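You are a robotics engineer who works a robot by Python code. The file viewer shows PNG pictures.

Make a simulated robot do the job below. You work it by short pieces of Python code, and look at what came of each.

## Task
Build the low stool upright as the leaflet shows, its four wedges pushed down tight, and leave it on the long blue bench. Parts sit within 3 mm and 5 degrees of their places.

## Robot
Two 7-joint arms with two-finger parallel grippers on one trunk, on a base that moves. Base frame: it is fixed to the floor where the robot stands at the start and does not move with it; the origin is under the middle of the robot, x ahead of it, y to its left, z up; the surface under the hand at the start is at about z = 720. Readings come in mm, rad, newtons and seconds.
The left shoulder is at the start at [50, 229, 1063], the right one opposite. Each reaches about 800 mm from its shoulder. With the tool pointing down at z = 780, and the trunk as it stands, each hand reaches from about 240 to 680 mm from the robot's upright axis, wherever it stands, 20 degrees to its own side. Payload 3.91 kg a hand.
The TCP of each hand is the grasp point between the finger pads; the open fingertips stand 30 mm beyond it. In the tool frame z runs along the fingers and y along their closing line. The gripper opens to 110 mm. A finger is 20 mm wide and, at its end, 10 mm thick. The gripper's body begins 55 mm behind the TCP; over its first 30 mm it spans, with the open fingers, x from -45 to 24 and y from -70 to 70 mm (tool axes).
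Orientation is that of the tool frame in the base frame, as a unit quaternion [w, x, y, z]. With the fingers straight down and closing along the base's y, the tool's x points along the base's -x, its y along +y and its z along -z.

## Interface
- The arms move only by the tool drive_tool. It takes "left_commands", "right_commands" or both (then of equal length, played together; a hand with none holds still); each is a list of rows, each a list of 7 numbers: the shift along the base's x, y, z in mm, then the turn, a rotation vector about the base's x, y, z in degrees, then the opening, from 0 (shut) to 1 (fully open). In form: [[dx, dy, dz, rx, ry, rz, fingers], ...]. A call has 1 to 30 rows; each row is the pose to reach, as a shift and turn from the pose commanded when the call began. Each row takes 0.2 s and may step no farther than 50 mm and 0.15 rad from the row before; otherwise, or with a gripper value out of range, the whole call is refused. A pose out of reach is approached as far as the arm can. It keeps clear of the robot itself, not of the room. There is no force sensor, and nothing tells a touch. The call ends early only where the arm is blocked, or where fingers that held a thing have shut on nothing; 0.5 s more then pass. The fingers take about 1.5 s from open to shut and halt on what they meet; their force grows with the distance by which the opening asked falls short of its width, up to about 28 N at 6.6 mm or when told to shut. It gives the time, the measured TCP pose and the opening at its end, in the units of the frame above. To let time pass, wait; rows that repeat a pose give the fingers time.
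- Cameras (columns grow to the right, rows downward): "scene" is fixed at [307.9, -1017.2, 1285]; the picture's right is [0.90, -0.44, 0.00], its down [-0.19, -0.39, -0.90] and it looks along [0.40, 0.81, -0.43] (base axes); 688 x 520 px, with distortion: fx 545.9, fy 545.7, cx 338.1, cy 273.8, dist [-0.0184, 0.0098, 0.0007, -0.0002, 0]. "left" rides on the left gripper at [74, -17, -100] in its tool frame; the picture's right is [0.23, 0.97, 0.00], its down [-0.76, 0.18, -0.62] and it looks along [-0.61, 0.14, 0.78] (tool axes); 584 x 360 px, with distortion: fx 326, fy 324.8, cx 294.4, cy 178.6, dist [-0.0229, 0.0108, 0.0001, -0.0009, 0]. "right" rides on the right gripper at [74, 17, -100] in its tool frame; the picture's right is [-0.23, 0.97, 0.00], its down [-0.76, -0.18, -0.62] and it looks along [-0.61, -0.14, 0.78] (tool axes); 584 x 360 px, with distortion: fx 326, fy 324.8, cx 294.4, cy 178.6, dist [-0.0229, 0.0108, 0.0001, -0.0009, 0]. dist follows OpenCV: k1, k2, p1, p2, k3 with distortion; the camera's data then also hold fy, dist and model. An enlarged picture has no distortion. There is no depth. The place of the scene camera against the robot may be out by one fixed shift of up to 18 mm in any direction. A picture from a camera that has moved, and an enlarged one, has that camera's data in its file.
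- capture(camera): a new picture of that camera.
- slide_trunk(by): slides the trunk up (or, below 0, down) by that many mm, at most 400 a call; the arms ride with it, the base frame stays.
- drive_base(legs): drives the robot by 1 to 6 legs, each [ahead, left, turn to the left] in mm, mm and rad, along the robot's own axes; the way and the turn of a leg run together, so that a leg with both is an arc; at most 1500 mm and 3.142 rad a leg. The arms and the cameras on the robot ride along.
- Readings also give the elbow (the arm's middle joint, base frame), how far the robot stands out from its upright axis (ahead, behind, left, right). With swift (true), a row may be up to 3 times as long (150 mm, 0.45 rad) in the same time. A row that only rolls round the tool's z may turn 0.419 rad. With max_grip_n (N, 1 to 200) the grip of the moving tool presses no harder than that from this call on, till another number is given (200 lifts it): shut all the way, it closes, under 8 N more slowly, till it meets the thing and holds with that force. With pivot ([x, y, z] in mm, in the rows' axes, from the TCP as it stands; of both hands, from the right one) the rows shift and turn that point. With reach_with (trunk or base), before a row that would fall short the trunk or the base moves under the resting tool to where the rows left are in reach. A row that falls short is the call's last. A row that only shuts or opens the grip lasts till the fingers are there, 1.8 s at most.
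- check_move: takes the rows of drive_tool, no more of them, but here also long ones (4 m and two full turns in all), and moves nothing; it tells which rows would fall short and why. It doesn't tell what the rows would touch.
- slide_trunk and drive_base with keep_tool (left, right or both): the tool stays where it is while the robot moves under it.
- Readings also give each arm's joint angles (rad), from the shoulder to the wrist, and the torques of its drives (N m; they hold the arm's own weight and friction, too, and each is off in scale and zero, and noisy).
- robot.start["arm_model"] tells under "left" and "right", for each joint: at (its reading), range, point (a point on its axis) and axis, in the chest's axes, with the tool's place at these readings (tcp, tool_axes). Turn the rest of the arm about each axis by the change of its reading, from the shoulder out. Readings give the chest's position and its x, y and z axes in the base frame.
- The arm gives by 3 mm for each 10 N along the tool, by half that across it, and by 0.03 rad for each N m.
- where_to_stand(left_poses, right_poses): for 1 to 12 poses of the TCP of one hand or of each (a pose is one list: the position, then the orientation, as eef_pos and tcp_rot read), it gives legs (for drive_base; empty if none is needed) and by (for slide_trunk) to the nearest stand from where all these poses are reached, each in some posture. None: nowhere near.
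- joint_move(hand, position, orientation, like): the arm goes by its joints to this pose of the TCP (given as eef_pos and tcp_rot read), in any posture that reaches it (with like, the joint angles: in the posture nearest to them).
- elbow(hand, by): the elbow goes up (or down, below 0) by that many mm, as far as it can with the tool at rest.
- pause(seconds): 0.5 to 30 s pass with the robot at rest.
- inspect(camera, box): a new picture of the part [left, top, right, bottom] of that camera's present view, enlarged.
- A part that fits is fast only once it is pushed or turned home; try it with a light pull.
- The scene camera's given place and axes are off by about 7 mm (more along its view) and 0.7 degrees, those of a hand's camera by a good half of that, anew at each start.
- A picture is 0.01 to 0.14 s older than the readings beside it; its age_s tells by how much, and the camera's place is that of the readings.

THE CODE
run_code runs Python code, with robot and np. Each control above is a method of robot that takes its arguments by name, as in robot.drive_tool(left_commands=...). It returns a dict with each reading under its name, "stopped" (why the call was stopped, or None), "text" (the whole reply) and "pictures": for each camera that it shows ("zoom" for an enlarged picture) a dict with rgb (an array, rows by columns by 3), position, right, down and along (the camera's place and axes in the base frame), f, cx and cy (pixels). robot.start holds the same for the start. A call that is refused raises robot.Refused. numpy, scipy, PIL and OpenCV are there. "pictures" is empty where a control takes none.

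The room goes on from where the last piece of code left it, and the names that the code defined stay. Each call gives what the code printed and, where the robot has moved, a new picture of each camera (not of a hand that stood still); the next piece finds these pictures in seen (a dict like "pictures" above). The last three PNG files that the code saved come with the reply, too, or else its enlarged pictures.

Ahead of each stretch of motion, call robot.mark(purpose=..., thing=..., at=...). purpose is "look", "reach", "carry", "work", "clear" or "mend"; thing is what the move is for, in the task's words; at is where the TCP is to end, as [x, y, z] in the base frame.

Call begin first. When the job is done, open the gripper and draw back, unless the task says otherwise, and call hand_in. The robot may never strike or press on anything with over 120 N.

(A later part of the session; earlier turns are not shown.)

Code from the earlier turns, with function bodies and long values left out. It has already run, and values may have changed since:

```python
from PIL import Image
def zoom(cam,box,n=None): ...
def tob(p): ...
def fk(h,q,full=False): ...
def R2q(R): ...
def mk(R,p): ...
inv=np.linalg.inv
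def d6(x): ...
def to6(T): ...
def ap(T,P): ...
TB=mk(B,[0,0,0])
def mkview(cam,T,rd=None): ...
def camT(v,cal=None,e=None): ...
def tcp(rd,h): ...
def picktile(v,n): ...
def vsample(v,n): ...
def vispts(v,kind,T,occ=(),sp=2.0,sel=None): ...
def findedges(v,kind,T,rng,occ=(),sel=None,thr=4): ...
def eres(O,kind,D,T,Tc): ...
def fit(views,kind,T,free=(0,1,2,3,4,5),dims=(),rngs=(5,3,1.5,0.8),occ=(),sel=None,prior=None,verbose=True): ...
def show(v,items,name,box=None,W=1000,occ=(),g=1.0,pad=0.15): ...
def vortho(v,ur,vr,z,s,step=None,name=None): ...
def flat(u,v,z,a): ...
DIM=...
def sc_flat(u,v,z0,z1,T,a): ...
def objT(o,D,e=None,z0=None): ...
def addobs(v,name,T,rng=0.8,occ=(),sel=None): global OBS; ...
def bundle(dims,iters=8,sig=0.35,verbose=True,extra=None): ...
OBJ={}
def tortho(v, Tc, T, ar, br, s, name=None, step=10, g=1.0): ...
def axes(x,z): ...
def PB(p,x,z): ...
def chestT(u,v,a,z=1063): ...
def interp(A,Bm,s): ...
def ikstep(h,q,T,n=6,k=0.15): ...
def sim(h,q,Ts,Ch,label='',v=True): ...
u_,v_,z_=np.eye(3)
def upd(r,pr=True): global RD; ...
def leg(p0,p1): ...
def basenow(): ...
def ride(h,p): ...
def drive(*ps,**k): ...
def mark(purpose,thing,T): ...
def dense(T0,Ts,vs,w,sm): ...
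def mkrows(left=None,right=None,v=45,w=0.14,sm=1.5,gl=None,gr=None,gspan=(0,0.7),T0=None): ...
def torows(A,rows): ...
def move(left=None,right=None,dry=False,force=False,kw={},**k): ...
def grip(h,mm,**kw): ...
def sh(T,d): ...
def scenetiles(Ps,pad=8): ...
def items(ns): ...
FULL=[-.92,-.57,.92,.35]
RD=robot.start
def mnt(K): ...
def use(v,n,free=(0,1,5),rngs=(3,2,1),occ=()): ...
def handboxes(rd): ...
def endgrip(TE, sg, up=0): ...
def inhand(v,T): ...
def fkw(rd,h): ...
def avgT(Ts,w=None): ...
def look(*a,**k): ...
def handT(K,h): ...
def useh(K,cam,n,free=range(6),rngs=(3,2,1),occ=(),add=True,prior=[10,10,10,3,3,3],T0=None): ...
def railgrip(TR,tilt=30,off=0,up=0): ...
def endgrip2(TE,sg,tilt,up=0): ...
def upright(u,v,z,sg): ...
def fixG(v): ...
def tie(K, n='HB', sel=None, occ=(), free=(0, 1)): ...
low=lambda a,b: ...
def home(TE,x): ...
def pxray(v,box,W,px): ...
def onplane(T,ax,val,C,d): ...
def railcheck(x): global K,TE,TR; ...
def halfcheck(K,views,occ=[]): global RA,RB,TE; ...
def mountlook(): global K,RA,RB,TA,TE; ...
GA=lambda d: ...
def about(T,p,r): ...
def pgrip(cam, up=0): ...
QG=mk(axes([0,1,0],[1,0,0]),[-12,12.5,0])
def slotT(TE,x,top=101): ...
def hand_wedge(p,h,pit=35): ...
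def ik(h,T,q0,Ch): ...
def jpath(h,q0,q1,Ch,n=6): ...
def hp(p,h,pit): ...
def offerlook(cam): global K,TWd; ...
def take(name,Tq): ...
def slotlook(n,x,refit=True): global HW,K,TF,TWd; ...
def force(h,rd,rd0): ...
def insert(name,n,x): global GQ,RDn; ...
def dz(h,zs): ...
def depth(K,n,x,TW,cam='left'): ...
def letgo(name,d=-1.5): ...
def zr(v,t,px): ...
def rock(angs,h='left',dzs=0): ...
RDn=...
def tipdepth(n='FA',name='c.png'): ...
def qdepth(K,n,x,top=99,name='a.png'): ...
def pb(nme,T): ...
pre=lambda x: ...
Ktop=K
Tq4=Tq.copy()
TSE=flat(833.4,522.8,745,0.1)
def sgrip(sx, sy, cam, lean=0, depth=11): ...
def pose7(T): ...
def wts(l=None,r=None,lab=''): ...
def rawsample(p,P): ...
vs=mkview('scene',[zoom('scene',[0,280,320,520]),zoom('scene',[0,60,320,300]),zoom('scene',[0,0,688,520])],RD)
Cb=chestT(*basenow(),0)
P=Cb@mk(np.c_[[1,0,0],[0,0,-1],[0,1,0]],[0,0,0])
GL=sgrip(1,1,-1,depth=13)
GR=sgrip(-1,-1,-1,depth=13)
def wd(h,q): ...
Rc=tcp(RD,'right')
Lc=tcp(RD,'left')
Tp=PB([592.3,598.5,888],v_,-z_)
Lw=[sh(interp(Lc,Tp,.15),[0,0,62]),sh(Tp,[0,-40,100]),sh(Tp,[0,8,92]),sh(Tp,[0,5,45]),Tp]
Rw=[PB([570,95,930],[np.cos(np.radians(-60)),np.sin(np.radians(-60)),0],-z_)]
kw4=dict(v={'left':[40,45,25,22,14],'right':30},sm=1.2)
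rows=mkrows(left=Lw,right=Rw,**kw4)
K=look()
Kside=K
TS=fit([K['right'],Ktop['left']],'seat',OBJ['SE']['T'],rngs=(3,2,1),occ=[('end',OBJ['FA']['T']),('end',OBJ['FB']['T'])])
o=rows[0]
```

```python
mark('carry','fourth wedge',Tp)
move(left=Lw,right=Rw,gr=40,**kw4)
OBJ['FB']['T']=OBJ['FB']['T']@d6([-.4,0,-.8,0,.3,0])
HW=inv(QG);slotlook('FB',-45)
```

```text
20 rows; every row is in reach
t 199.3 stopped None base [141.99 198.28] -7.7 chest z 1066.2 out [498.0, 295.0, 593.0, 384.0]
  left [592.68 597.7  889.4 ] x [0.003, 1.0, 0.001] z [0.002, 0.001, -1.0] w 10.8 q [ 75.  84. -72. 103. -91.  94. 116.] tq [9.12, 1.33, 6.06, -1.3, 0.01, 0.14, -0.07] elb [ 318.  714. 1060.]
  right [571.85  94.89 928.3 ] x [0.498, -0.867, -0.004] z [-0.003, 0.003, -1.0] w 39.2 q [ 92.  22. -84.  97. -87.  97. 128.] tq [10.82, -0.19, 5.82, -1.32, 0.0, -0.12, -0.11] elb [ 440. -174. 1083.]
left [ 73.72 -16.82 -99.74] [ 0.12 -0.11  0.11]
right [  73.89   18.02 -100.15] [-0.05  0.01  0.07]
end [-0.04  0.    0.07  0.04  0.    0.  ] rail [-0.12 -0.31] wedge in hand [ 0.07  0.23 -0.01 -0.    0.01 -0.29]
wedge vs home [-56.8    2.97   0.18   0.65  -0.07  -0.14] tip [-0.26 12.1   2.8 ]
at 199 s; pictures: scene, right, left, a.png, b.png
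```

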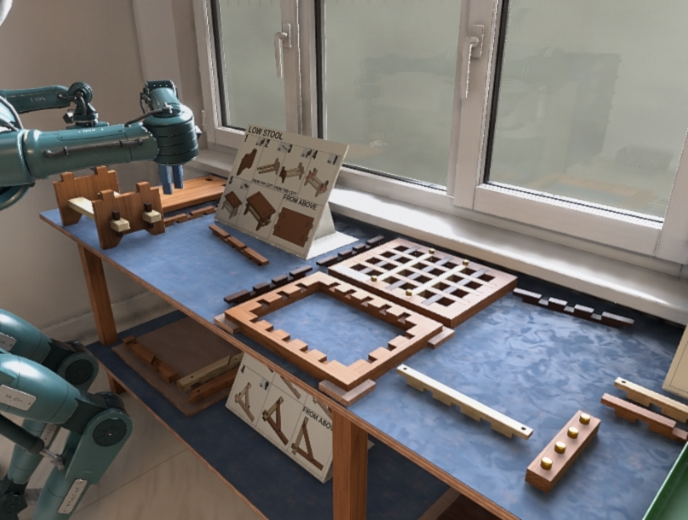

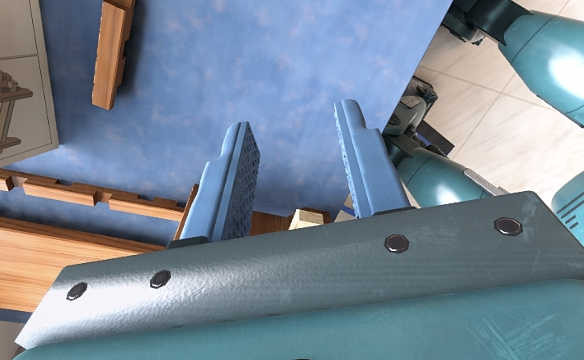

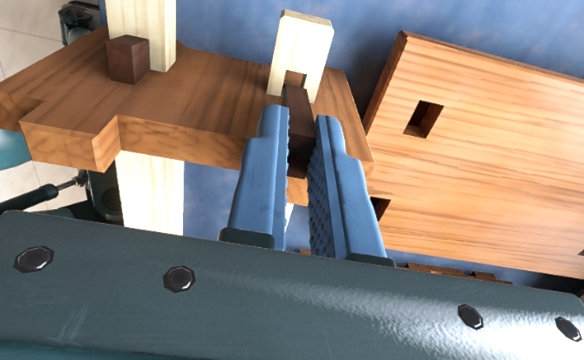

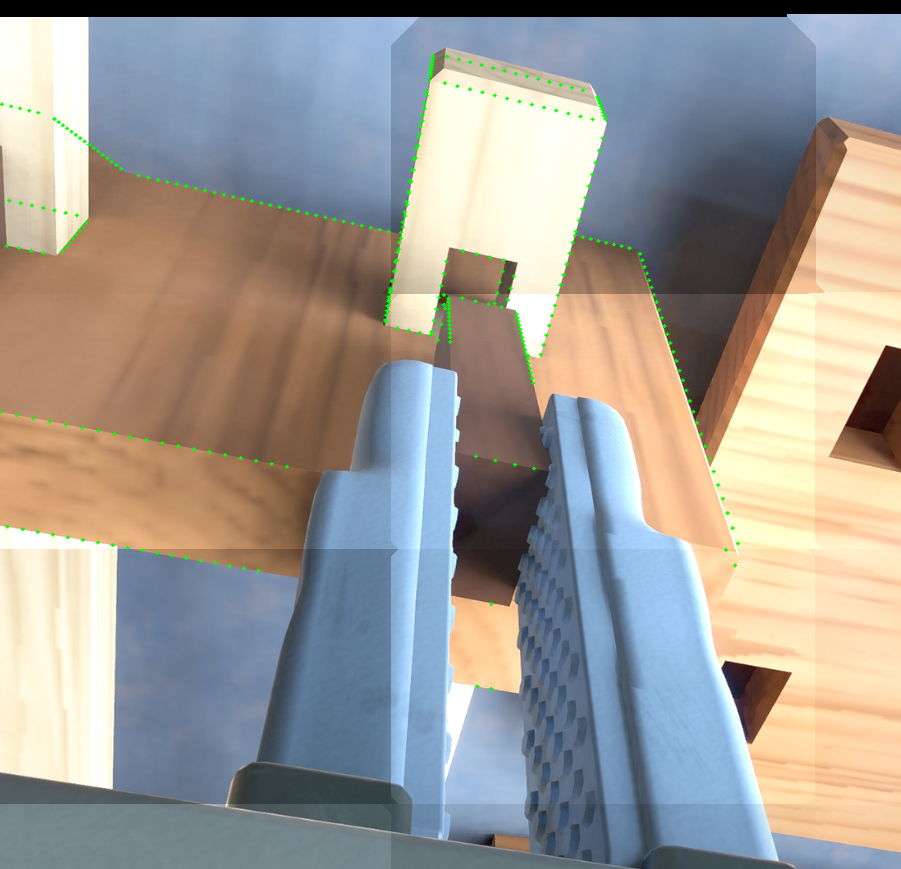

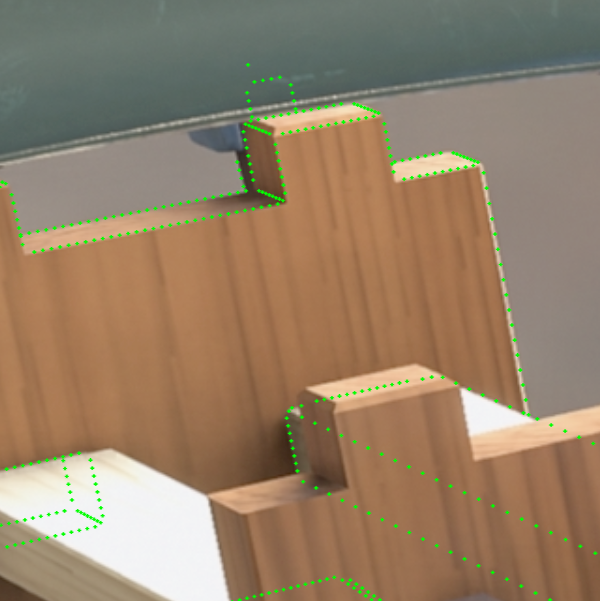

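```python
Kpre4=K
insert('fourth wedge','FB',-45)
qdepth(K,'FB',-45,top=103,name='b.png');
```

```text
6 rows; every row is in reach
t 200.8 stopped None base [141.99 198.28] -7.7 chest z 1066.2 out [498.0, 295.0, 593.0, 384.0]
  left [592.69 595.59 870.1 ] x [-0.014, 1.0, 0.0] z [0.0, 0.0, -1.0] w 10.8 q [ 73.  84. -73. 103. -92.  91. 118.] tq [8.16, 2.34, 5.68, -0.56, -0.15, -0.1, -0.02] elb [ 316.  711. 1056.]
  right [571.91  95.08 928.3 ] x [0.498, -0.867, -0.004] z [-0.003, 0.003, -1.0] w 39.2 q [ 92.  22. -84.  97. -87.  97. 128.] tq [10.93, 0.19, 5.88, -0.54, -0.02, -0.1, -0.07] elb [ 440. -174. 1083.]
F [ 0.97  0.14 -2.  ]
6 rows; every row is in reach
t 202.2 stopped None base [141.99 198.28] -7.7 chest z 1066.2 out [498.0, 295.0, 592.0, 384.0]
  left [592.93 594.13 835.4 ] x [-0.004, 1.0, -0.002] z [0.004, -0.002, -1.0] w 10.8 q [ 69.  83. -75. 103. -93.  85. 117.] tq [7.34, 3.5, 5.2, -1.68, -0.68, 0.39, -0.08] elb [ 317.  713. 1051.]
  right [571.91  94.77 928.3 ] x [0.498, -0.867, -0.006] z [-0.003, 0.005, -1.0] w 39.2 q [ 92.  22. -84.  97. -87.  97. 128.] tq [10.5, 0.22, 5.88, -0.78, -0.08, -0.09, -0.07] elb [ 440. -174. 1083.]
F [ 0.06  3.68 -2.91]
left [  75.69  -18.36 -100.63] [ 0.06 -0.07 -0.02]
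right [  73.7    17.97 -100.16] [0.05 0.04 0.1 ]
end [-0.03  0.   -0.83  0.02  0.    0.  ] rail [-0.02 -0.5 ] wedge in hand [ 0.02  0.02  0.   -0.    0.    0.02]
wedge vs home [-3.04  1.12 -0.27  0.19 -0.16 -0.35] tip [  0.07 -41.66   0.69]
end [-0.16  0.31 -0.73  0.11 -0.03 -0.  ] slot edge -0.5500000000000007 head edge 27.799999999999997 => head vs rail 103.06649999999999
at 202 s; pictures: scene, left, a.png, b.png
```

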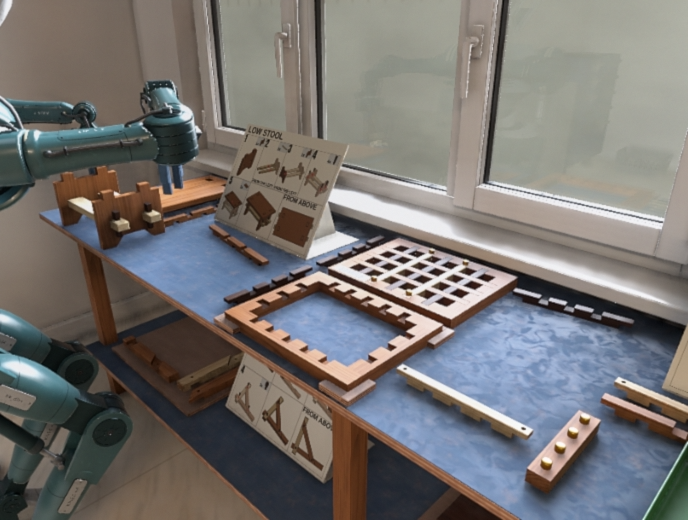

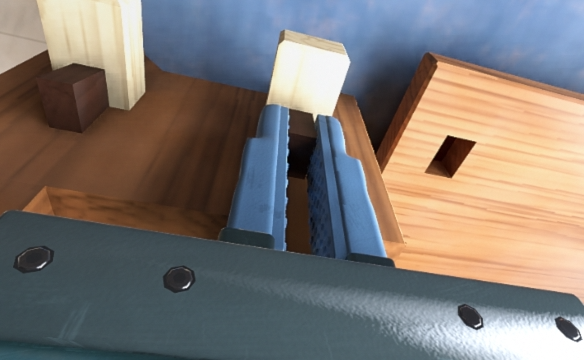

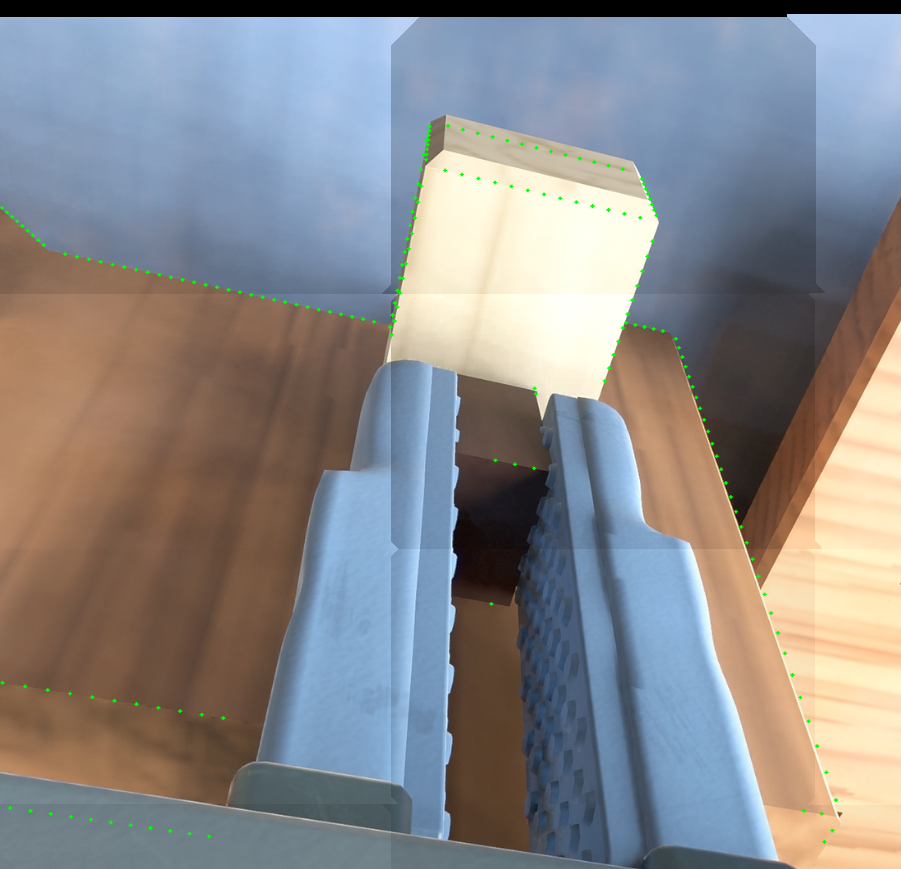

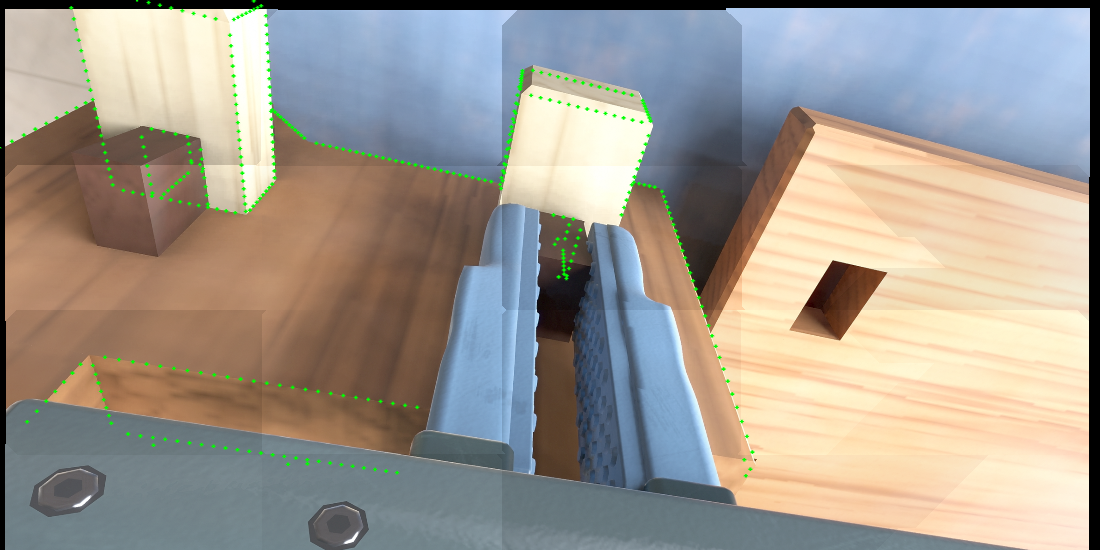

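```python
mark('work','fourth wedge',sh(tcp(RD,'left'),[0,0,-4]))
dz('left',[-2.5,-5,-6.6,-6.6]);print('F',force('left',RD,RDn))
K=look(('left',));TF_,_=qdepth(K,'FB',-45)
W_=fit([K['left']],'wedge',slotT(TF_,45,98.8),free=(0,1,2),rngs=(2,1,.6),occ=[('rail',home(TF_,45))]);print('third wedge vs home',to6(inv(slotT(TF_,45))@W_))
```

```text
t 203.1 stopped None base [141.99 198.28] -7.7 chest z 1066.2 out [498.0, 295.0, 592.0, 385.0]
  left [592.85 595.11 831.8 ] x [-0.004, 1.0, 0.001] z [0.004, 0.001, -1.0] w 10.8 q [ 69.  83. -75. 103. -94.  84. 118.] tq [6.23, 2.71, 4.35, -1.91, -1.3, 0.14, 0.03] elb [ 318.  713. 1053.]
  right [571.56  94.68 928.4 ] x [0.498, -0.867, -0.004] z [-0.002, 0.004, -1.0] w 39.2 q [ 92.  22. -84.  97. -87.  97. 128.] tq [10.99, 0.01, 5.71, -0.94, -0.04, -0.07, -0.09] elb [ 440. -174. 1083.]
F [ 2.65  1.54 -4.61]
left [ 72.99 -17.36 -98.13] [ 0.05 -0.01  0.03]
right [  73.96   17.84 -100.04] [-0.05  0.07  0.11]
end [-0.24  0.03 -0.32  0.12 -0.03 -0.  ] slot edge -0.8499999999999996 head edge 23.6 => head vs rail 99.2055
wedge [('left', 44, 0.03)] b [502.97 581.57 819.19  -0.39  90.     0.2 ] {}
third wedge vs home [ 1.81  0.17  0.5  -0.    0.   -0.  ]
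at 203 s; pictures: scene, left, a.png
```

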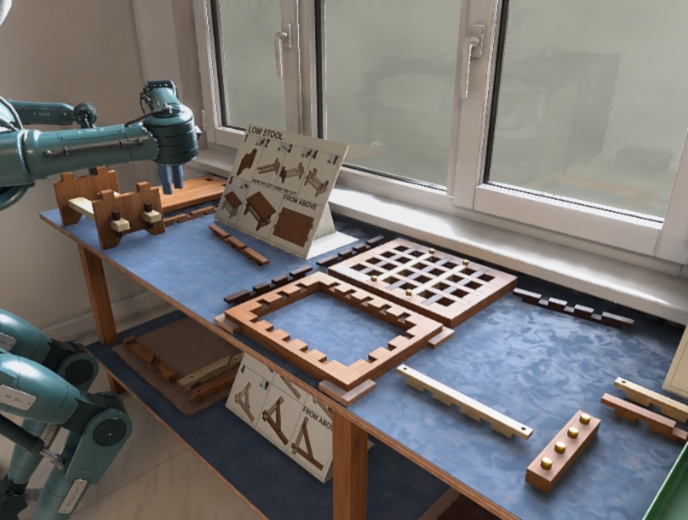

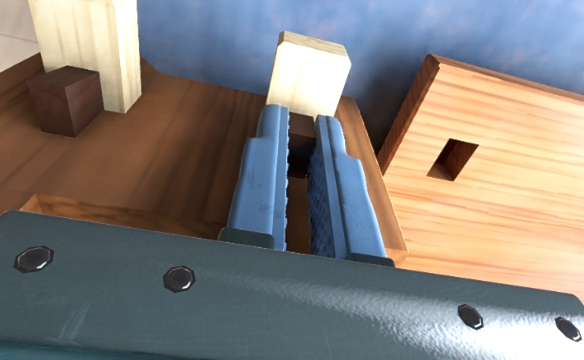

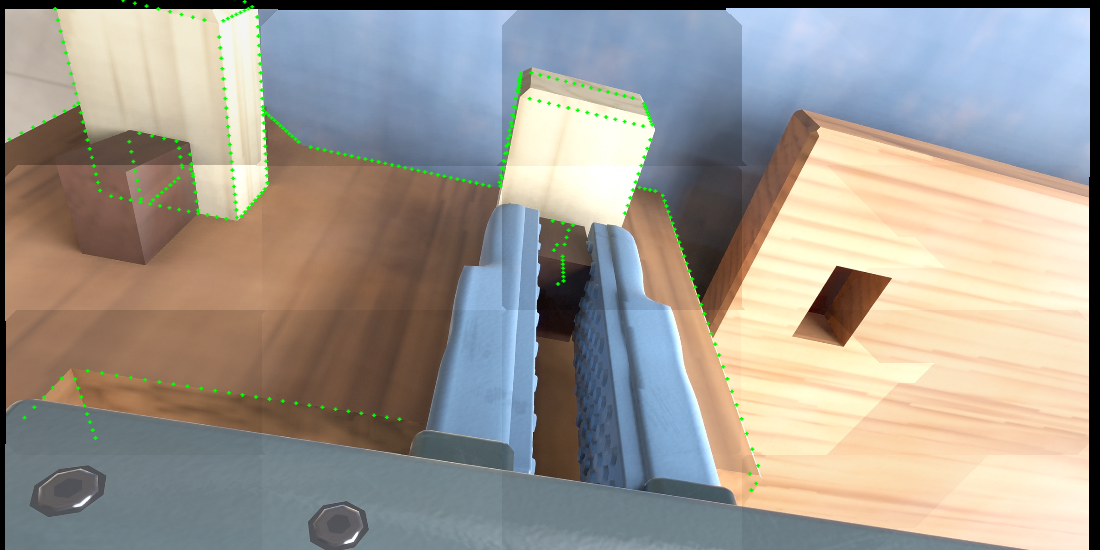

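```python
dz('left',[-.6,-.6]);print('F',force('left',RD,RDn))
K=look(('left',));_,hd=qdepth(K,'FB',-45,name=None)
if hd>98.6:
    dz('left',[2.5,4.3]);print('F',force('left',RD,RDn))
    K=look(('left',));TF_,_=qdepth(K,'FB',-45,name=None);
tipdepth('FA','a.png')
```

```text
t 203.6 stopped None base [141.99 198.28] -7.7 chest z 1066.6 out [498.0, 295.0, 592.0, 385.0]
  left [592.85 595.11 831.5 ] x [-0.004, 1.0, 0.001] z [0.004, 0.001, -1.0] w 10.8 q [ 69.  83. -75. 103. -94.  84. 118.] tq [6.05, 2.59, 4.07, -2.28, -1.14, 0.1, -0.06] elb [ 320.  710. 1053.]
  right [571.56  94.68 928.4 ] x [0.498, -0.867, -0.004] z [-0.002, 0.004, -1.0] w 39.2 q [ 92.  22. -84.  97. -87.  97. 128.] tq [10.74, 0.07, 5.55, -0.89, -0.05, -0.09, -0.05] elb [ 440. -174. 1083.]
F [ 2.6   1.11 -5.41]
left [ 72.99 -17.36 -98.13] [0.05 0.01 0.04]
right [  73.95   17.98 -100.14] [-0.05  0.07  0.11]
end [-0.24 -0.09 -0.45  0.06 -0.05 -0.  ] slot edge -1.0999999999999996 head edge 23.1 => head vs rail 98.958
t 204.3 stopped None base [141.99 198.28] -7.7 chest z 1065.7 out [498.0, 295.0, 592.0, 384.0]
  left [592.03 595.5  831.1 ] x [-0.004, 1.0, 0.002] z [0.003, 0.002, -1.0] w 10.8 q [ 69.  83. -75. 103. -94.  85. 117.] tq [8.76, 3.15, 5.95, -1.84, -0.94, 0.6, -0.05] elb [ 316.  713. 1049.]
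  right [572.01  95.05 928.2 ] x [0.498, -0.867, -0.006] z [-0.003, 0.005, -1.0] w 39.2 q [ 92.  22. -84.  97. -87.  97. 128.] tq [10.92, 0.14, 5.4, -0.86, -0.04, -0.08, -0.08] elb [ 440. -174. 1083.]
F [-0.15  1.11  2.97]
left [  73.86  -16.47 -100.08] [ 0.07 -0.01 -0.03]
right [  73.77   17.91 -100.26] [0.06 0.06 0.11]
end [ 0.5   0.15  0.55 -0.01  0.02  0.  ] slot edge -1.25 head edge 22.9 => head vs rail 98.9085
end shift [0.5  0.42 0.06] head heights (x=-45,+45) vs end [98.6  98.85] vs rail [98.8 99. ]
at 204 s; pictures: scene, a.png
```

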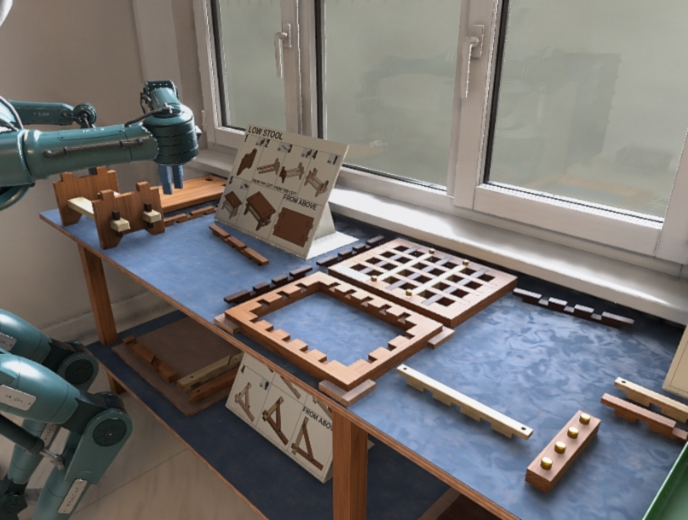

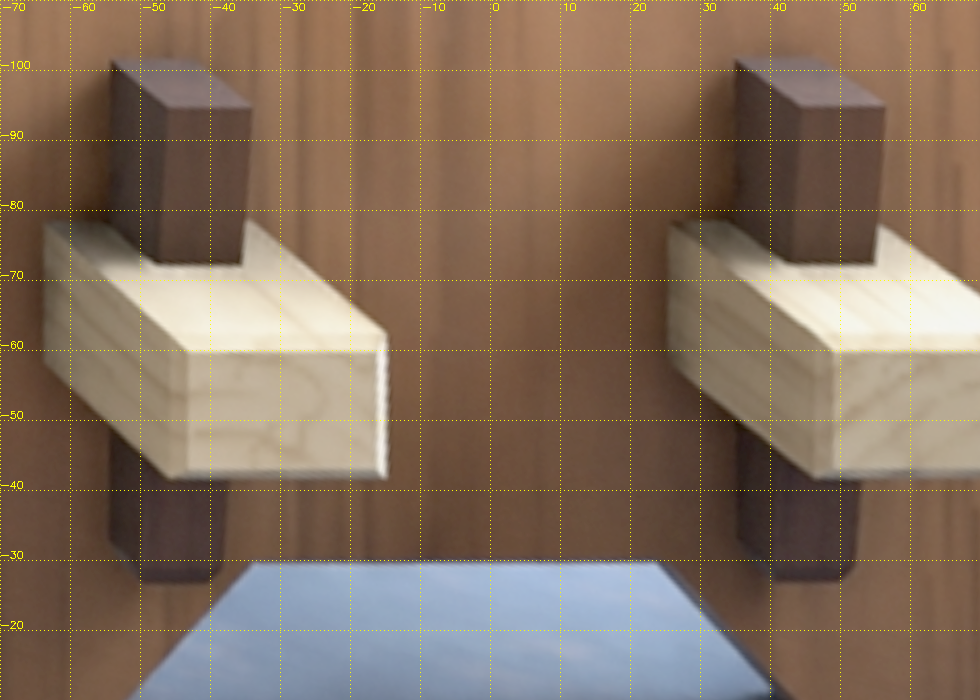

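```python
vs=mkview('scene',[zoom('scene',[130,100,290,220]),zoom('scene',[0,0,688,520])],RD)
P=TB@mk(np.c_[[0,-1,0],[0,0,-1],[1,0,0]],[1000,0,0])
ims=[tortho(v,camT(v),P,(-850,-150),(-1100,-650),1.5,step=50,g=.6) for v in (vs,Kside['right'],Ktop['left'])]
for v in (vs,Kside['right'],Ktop['left']): print(tob(camT(v)[:3,3]))
for im,n in zip(ims,'abc'): Image.fromarray(im).save(n+'.png')
```

```text
[  -39.39 -1065.3   1273.22]
[626.38 -18.14 912.03]
[ 479.42  669.79 1072.64]
at 204 s; pictures: a.png, b.png, c.png
```

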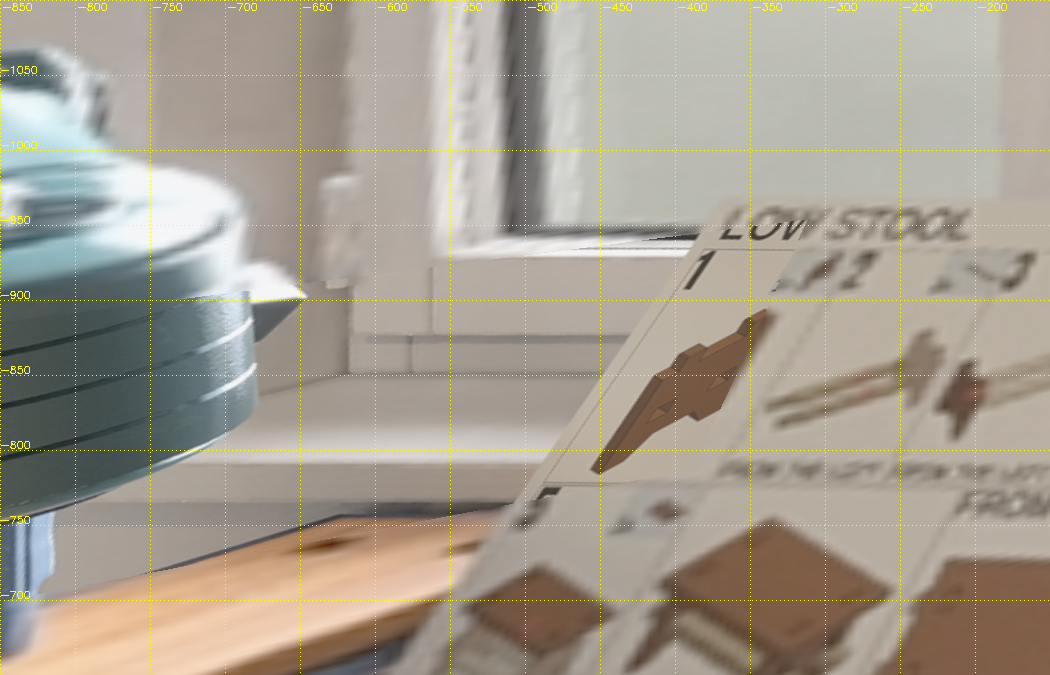

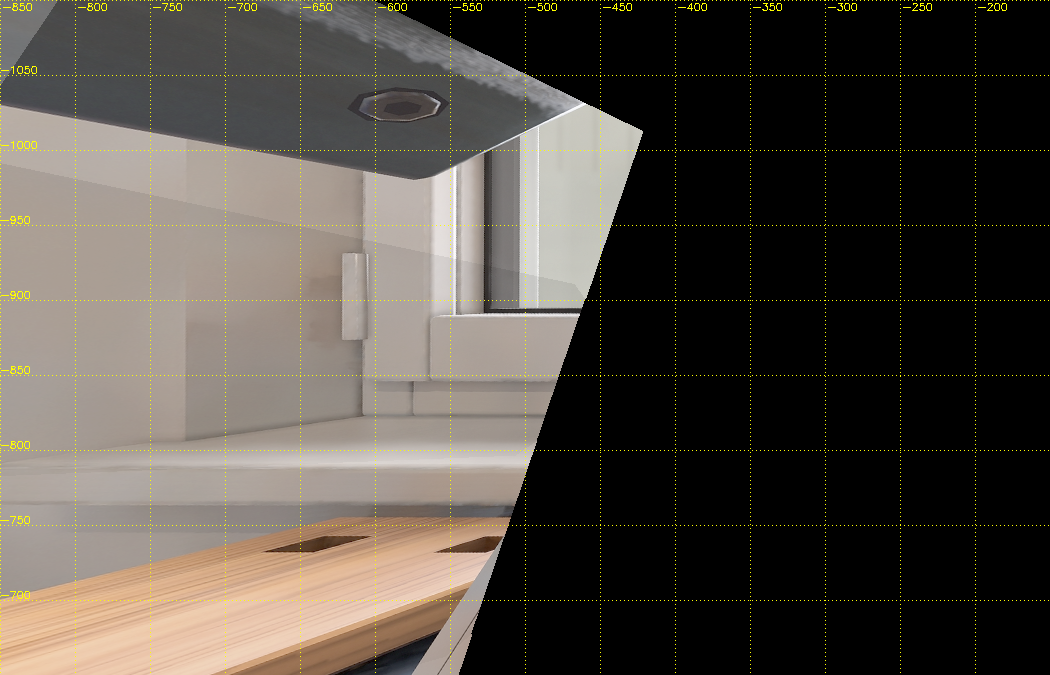

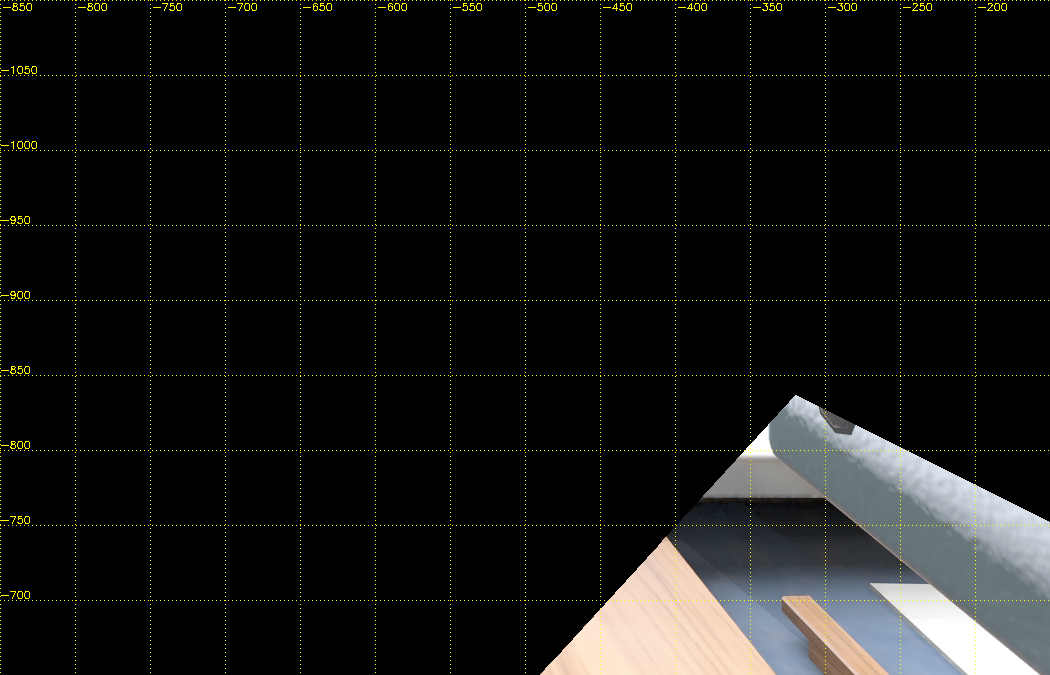

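```python
ST5=(302,468,-21);C5=chestT(*ST5,1064);Cn=chestT(*basenow(),1064);Rd=Cn@inv(C5)
ST6=(190,200,6);C6=chestT(*ST6,1064)
TFIN=flat(548.2,442,860,90.3)
Thov=C5@inv(C6)@sh(TFIN,[0,0,45]);pb('seat before drive',Thov)
Lc=tcp(RD,'left');Rc=tcp(RD,'right')
Lup=Rd@sh(TSE@GL,[0,0,75]);Rup=Rd@sh(TSE@GR,[0,0,150]);pb('Lup',Lup);pb('Rup',Rup)
seq=[TSE,sh(TSE,[-5,0,60]),sh(TSE,[-15,0,150]),interp(sh(TSE,[-15,0,160]),Thov,.5),Thov]
Lmid=PB([690,560,930],u_,-z_)
Ls=[sh(Lc,[0,4,90]),Lmid,Lup]+[Rd@T@GL for T in seq];Rs=[Rc,interp(Rc,Rup,.5),Rup]+[Rd@T@GR for T in seq]
sim('left',RD['left_joint angles'],Ls,Cn,'L');sim('right',RD['right_joint angles'],Rs,Cn,'R')
print(robot.check_move(left_commands=torows(Lc,[(T,.33) for T in Ls]),right_commands=torows(Rc,[(T,.33) for T in Rs]))['text'])
```

```text
seat before drive [731.02 521.   905.  ] x [0.45 0.89 0.  ] z [0. 0. 1.]
Lup [785.97 458.32 847.  ] x [ 0.23 -0.97  0.  ] z [ 0.  0. -1.]
Rup [507.16 289.17 922.  ] x [ 0.23 -0.97  0.  ] z [ 0.  0. -1.]
L left [ 78.  83. -69. 102. -89. 100. 117.] margin 15 j 6 err 0.0 travel 38 elbow [ 318.  714. 1060.]
L left [ 85.  63. -72.  80. -95. 103.  24.] margin 12 j 6 err 0.0 travel 153 elbow [ 415.  662. 1055.]
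L left [ 83.  37. -80.  52. -98.  91. -54.] margin 13 j 6 err 0.0 travel 158 elbow [ 501.  553. 1035.]
L left [ 76.  35. -82.  48. -98.  83. -56.] margin 25 j 6 err 0.0 travel 26 elbow [ 500.  543. 1004.]
L left [ 82.  38. -82.  54. -97.  89. -53.] margin 26 j 6 err 0.0 travel 26 elbow [ 498.  558. 1031.]
L left [ 91.  40. -82.  58. -94.  98. -51.] margin 17 j 6 err 0.0 travel 30 elbow [ 495.  567. 1072.]
L left [ 92.  63. -82.  92. -89. 100.  -9.] margin 15 j 6 err 0.0 travel 107 elbow [ 414.  663. 1072.]
L left [ 93.  83. -82. 122. -84. 100.  34.] margin 15 j 6 err 0.0 travel 100 elbow [ 319.  714. 1070.]
R right [ 95.  22. -86.  97. -85.  95. 127.] margin 18 j 6 err 0.0 travel 10 elbow [ 438. -173. 1090.]
R right [ 97.   8. -89.  94. -83.  92. 147.] margin 20 j 6 err 0.0 travel 48 elbow [ 462.  -99. 1103.]
R right [100.  -9. -91.  85. -80.  89. 163.] margin 9 j 7 err 0.0 travel 51 elbow [ 466.   -9. 1115.]
R right [  86.  -11. -105.   82.  -92.   75.  163.] margin 9 j 7 err 0.0 travel 60 elbow [ 468.    1. 1038.]
R right [ 91.  -9. -99.  86. -88.  81. 164.] margin 8 j 7 err 0.0 travel 28 elbow [ 470.   -7. 1069.]
R right [101.  -8. -91.  89. -79.  88. 165.] margin 7 j 7 err 0.0 travel 37 elbow [ 466.  -14. 1120.]
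R right [101.   5. -91.  96. -79.  89. 129.] margin 9 j 7 err 0.0 travel 59 elbow [ 462.  -82. 1124.]
R right [100.   8. -91.  90. -80.  90.  88.] margin 25 j 6 err 0.0 travel 54 elbow [ 460.  -98. 1118.]
every row is in reach
at 204 s; pictures: scene
```

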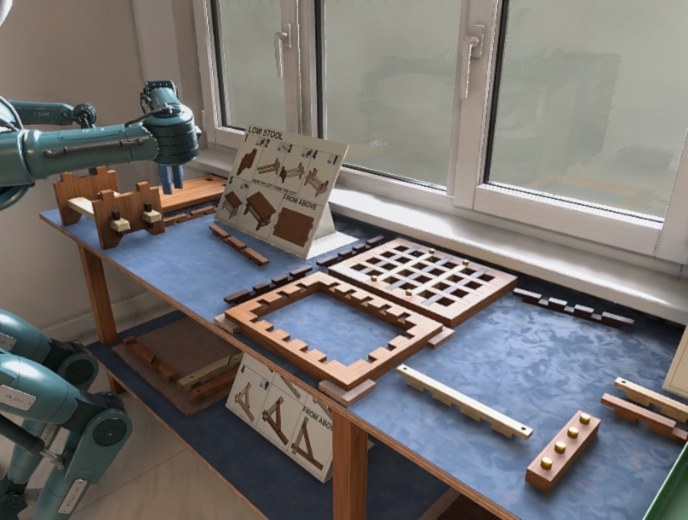

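```python
ST5=(300,472,-22);C5=chestT(*ST5,1064);Rd=Cn@inv(C5)
Lup=Rd@sh(TSE@GL,[-3,0,75]);Rup=Rd@sh(TSE@GR,[0,0,150])
letgo('fourth wedge',-1.0)
Lc=tcp(RD,'left')
mark('reach','seat',TSE@GL)
move(left=[sh(Lc,[0,4,40]),sh(Lc,[5,6,88]),Lmid,Lup],right=[Rup],v={'left':[25,35,45,45],'right':30},gl=36,gr=36,sm=1.3)
assert RD['stopped'] is None
drive((292,205,-6))
```

```text
26 rows; every row is in reach
t 210.7 stopped None base [141.99 198.28] -7.7 chest z 1066.1 out [664.0, 295.0, 473.0, 295.0]
  left [779.84 463.04 847.7 ] x [0.248, -0.969, -0.002] z [0.003, 0.003, -1.0] w 35.7 q [  80.   39.  -76.   55. -101.   92.  -53.] tq [17.82, 0.59, 5.05, -0.08, 0.05, 0.14, -0.04] elb [ 498.  561. 1026.]
  right [509.79 292.78 922.4 ] x [0.254, -0.967, 0.007] z [0.005, -0.006, -1.0] w 35.7 q [ 94. -10. -85.  84. -87.  95. 162.] tq [9.22, 0.6, 5.4, -0.65, -0.02, -0.13, -0.09] elb [ 470.   -4. 1090.]
t 213.8 stopped stopped in leg 1: the robot was blocked (the scanner: something stands in the base's way); the commanded pose is now the measured one base [176.99 201.35] -7.6 chest z 1065.7 out [664.0, 295.0, 473.0, 295.0]
  left [812.39 470.65 847.9 ] x [0.255, -0.967, 0.0] z [0.0, 0.0, -1.0] w 35.7 q [  80.   39.  -75.   55. -101.   92.  -53.] tq [17.85, 0.28, 4.67, 0.06, -0.07, -0.03, 0.0] elb [ 527.  565. 1029.]
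  right [539.3  296.16 922.9 ] x [0.258, -0.966, 0.007] z [0.005, -0.006, -1.0] w 35.7 q [ 94. -10. -85.  84. -87.  95. 162.] tq [9.25, 0.24, 5.24, -0.84, -0.07, -0.08, -0.09] elb [ 505.   -1. 1089.]
at 214 s; pictures: scene, right, left
```

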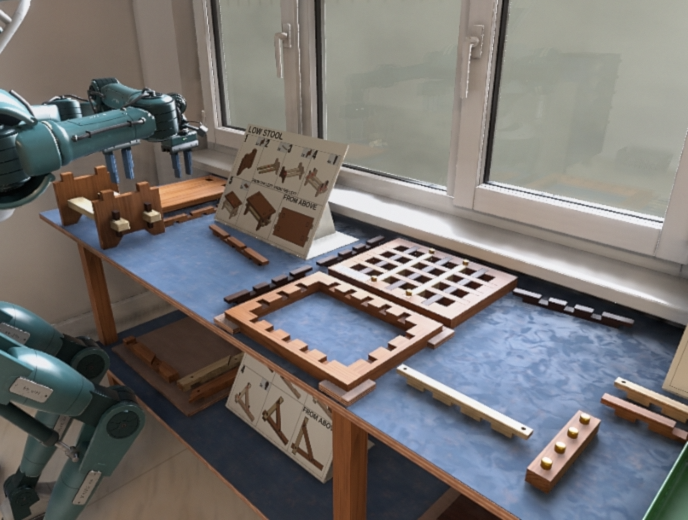

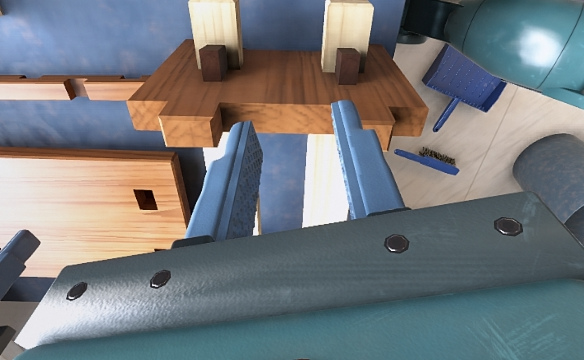

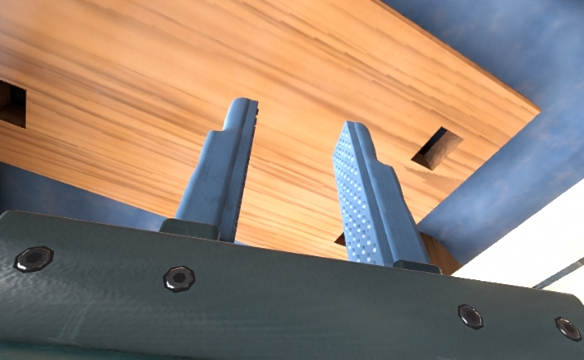

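```python
K=look(scene=items('FA FB'));Kstop=K
TS=fit([K['left']],'seat',TSE,rngs=(3,2,1),prior=[5,5,2,.3,.3,1])
Cn=chestT(*basenow(),1065)
EL=PB([548,571.7,845],u_,-z_);ER=PB([549,311.7,845],u_,-z_);DF=[9,-292,0]
GL=sgrip(-1,1,1,depth=13);GR=sgrip(1,-1,1,depth=13)
TS2=flat(602,478,745,0);ST7=(132,205,41);C7=chestT(*ST7,1065);ST8=(132,165,0);C8=chestT(*ST8,1065)
TFIN=flat(557.5,150,860,-90);Thov=C7@inv(C8)@sh(TFIN,[0,0,45]);pb('Thov',Thov)
q=sim('left',RD['left_joint angles'],[sh(EL,[0,0,70]),EL,sh(EL,DF),sh(TSE@GL,[0,0,120]),TSE@GL,TS2@GL],Cn,'L')
q=ik('left',TS2@GL,np.degrees(q),C7);q=sim('left',q,[sh(TS2,[0,0,160])@GL,Thov@GL],C7,'L7');q=sim('left',q,[TFIN@GL],C8,'L8')
Rpre=Cn@inv(C7)@sh(TS2@GR,[0,0,150]);pb('Rpre now',Rpre)
q=sim('right',RD['right_joint angles'],[sh(ER,[0,0,70]),ER,sh(ER,DF),Rpre],Cn,'R')
q=sim('right',q,[TS2@GR,sh(TS2,[0,0,160])@GR,Thov@GR],C7,'R7');q=sim('right',q,[TFIN@GR],C8,'R8')
wts(l=[TS2@GL],r=[TS2@GR],lab='pick')
vortho(K['right'],(-250,400),(250,1000),0,1.2,step=50,name='a.png');
```

```text
left [ 74.42 -16.98 -98.6 ] [ 0.05 -0.04  0.04]
right [ 73.59  17.6  -98.25] [-0.03  0.15 -0.06]
seat [('left', 134, 0.11)] b [833.12 521.25 744.77  -0.    -0.01   0.28] {}
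Thov [462.97 472.83 905.  ] x [ 0.66 -0.75  0.  ] z [0. 0. 1.]
L left [ 76.  94. -69. 122. -85.  96.  36.] margin 18 j 6 err 0.0 travel 244 elbow [ 294.  730. 1073.]
L left [ 69.  95. -77. 122. -92.  83.  36.] margin 20 j 6 err 0.0 travel 36 elbow [ 295.  730. 1071.]
L left [ 75.  41. -79. 121. -99.  96.  87.] margin 15 j 4 err 0.0 travel 150 elbow [ 519.  577. 1005.]
L left [ 79.  72. -73.  93. -93.  96. 118.] margin 19 j 6 err 0.0 travel 111 elbow [ 405.  694. 1049.]
L left [ 68.  71. -80.  90. -97.  79. 117.] margin 20 j 6 err 0.0 travel 46 elbow [ 408.  690. 1022.]
L left [  57.  101.  -88.  141. -111.   67.  142.] margin 3 j 4 err 0.0 travel 150 elbow [ 264.  732. 1087.]
L7 left [ 81.  17. -68.  94. -98. 110. 122.] margin 5 j 6 err 0.0 travel 64 elbow [ 196.  663. 1024.]
L7 left [ 85.  34. -73.  96. -93. 105.  61.] margin 6 j 6 err 0.0 travel 100 elbow [ 119.  704. 1048.]
L8 left [ 84.  35. -79.  97. -94.  98.  61.] margin 11 j 6 err 0.0 travel 19 elbow [ 446.  556. 1039.]
Rpre now [ 757.73 -120.13  922.  ] x [0.75 0.66 0.  ] z [ 0.  0. -1.]
R right [ 94. -13. -87.  80. -86.  93.  85.] margin 10 j 2 err 0.0 travel 88 elbow [ 502.   15. 1089.]
R right [ 89. -13. -95.  80. -90.  85.  85.] margin 10 j 2 err 0.0 travel 26 elbow [ 503.   15. 1059.]
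R right [ 92.  40. -98. 114. -91.  83.  67.] margin 14 j 2 err 0.0 travel 115 elbow [ 422. -246. 1071.]
R right [ 97.  26. -95.  50. -84.  93. -25.] margin 22 j 6 err 0.0 travel 195 elbow [ 465. -186. 1097.]
R7 right [ 83.  24. -98.  46. -87.  78. -27.] margin 24 j 6 err 0.0 travel 46 elbow [ 608.  175. 1025.]
R7 right [ 98.  25. -95.  49. -84.  93. -25.] margin 22 j 6 err 0.0 travel 50 elbow [ 611.  166. 1102.]
R7 right [105.  49. -96. 121. -79.  89.  72.] margin 22 j 6 err 0.0 travel 209 elbow [ 624.   38. 1121.]
R8 right [ 101.   49. -100.  122.  -85.   85.   72.] margin 22 j 4 err 0.0 travel 21 elbow [ 398. -284. 1104.]
pick None
at 214 s; pictures: scene, a.png
```

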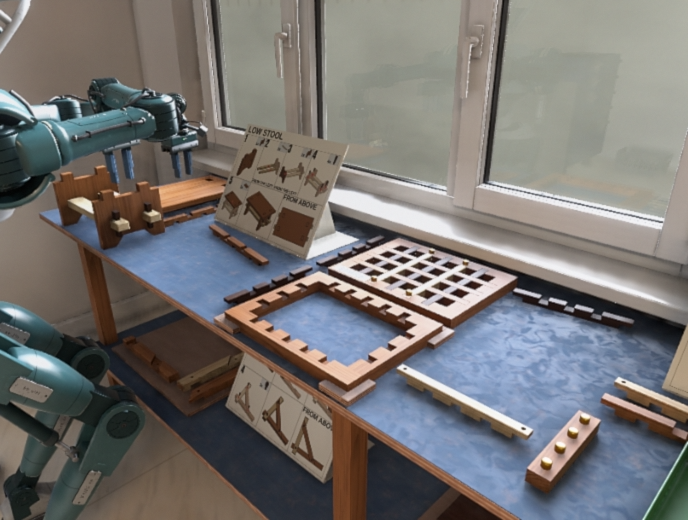

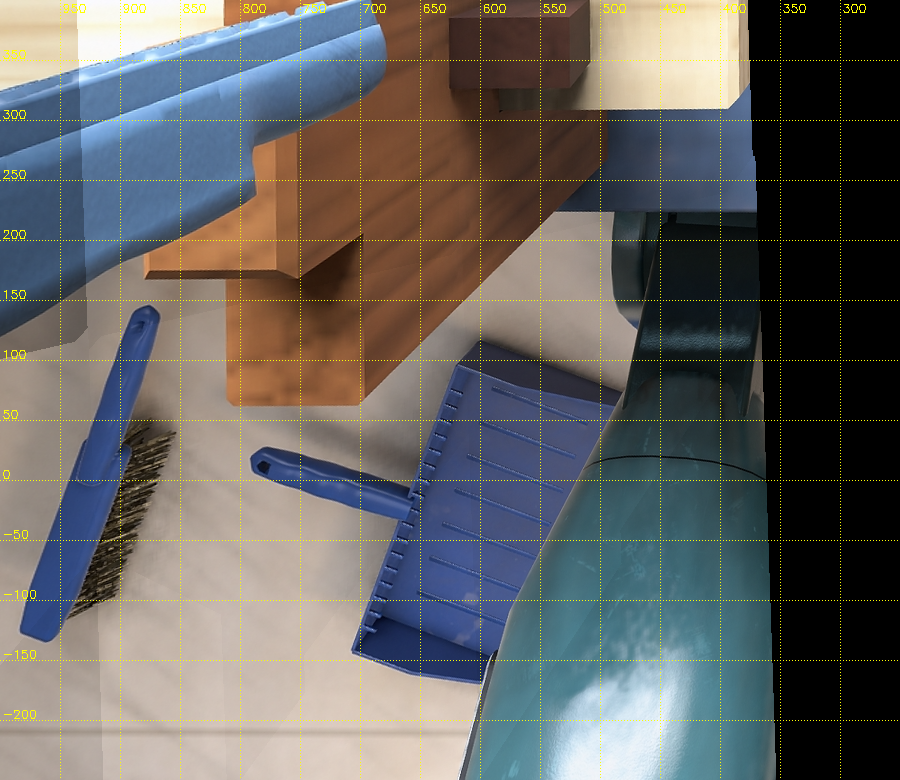

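```python
Lc=tcp(RD,'left');Rc=tcp(RD,'right')
mark('reach','stool frame',EL)
move(left=[sh(interp(Lc,EL,.45),[0,0,78]),sh(EL,[5,0,78]),sh(EL,[0,0,42])],right=[sh(ER,[0,0,75]),sh(ER,[0,0,42])],v={'left':[40,35,20],'right':[20,20]},gl=46,gr=46,sm=1.2)
def endsfit(K,pr=True):
    o={}
    for h,n in (('left','FB'),('right','FA')):
        T0=OBJ[n]['T'];occ=[('rail',home(T0,s)) for s in(45,-45)]+[('wedge',slotT(T0,s,99)) for s in(45,-45)]
        o[n]=fit([K[h]],'end',T0,rngs=(3,1.5,.8),occ=occ,prior=[5,2,5,.3,1,.2],verbose=False);print(n,to6(inv(T0)@o[n]))
    return o
K=look();E=endsfit(K)
a=show(K['left'],[('end',E['FB'])],None,box=FULL,W=900,g=.7);b=show(K['right'],[('end',E['FA'])],None,box=FULL,W=900,g=.7);Image.fromarray(np.vstack([a,b])).save('a.png')
```

```text
13 rows; every row is in reach
t 216.8 stopped None base [176.9  201.38] -7.6 chest z 1065.7 out [458.0, 295.0, 600.0, 295.0]
  left [547.85 570.1  885.6 ] x [1.0, -0.002, 0.002] z [0.002, -0.002, -1.0] w 45.0 q [ 71.  95. -70. 122. -88.  90.  35.] tq [5.52, 1.69, 5.25, -1.06, -0.08, -0.03, 0.02] elb [ 292.  727. 1075.]
  right [549.64 312.06 885.8 ] x [1.0, 0.004, 0.002] z [0.002, -0.002, -1.0] w 45.0 q [ 90. -13. -89.  79. -90.  92.  84.] tq [9.39, 0.04, 5.42, -0.49, -0.06, -0.11, 0.01] elb [ 502.   16. 1067.]
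left [  72.99  -18.61 -101.52] [-0.08 -0.09 -0.02]
right [ 72.83  16.89 -99.04] [-0.04  0.06 -0.03]
FB [-0.48  0.14  0.79  0.07  0.16  0.02]
FA [-0.02  0.88 -0.5  -0.1   0.24 -0.74]
at 217 s; pictures: scene, right, left, a.png
```

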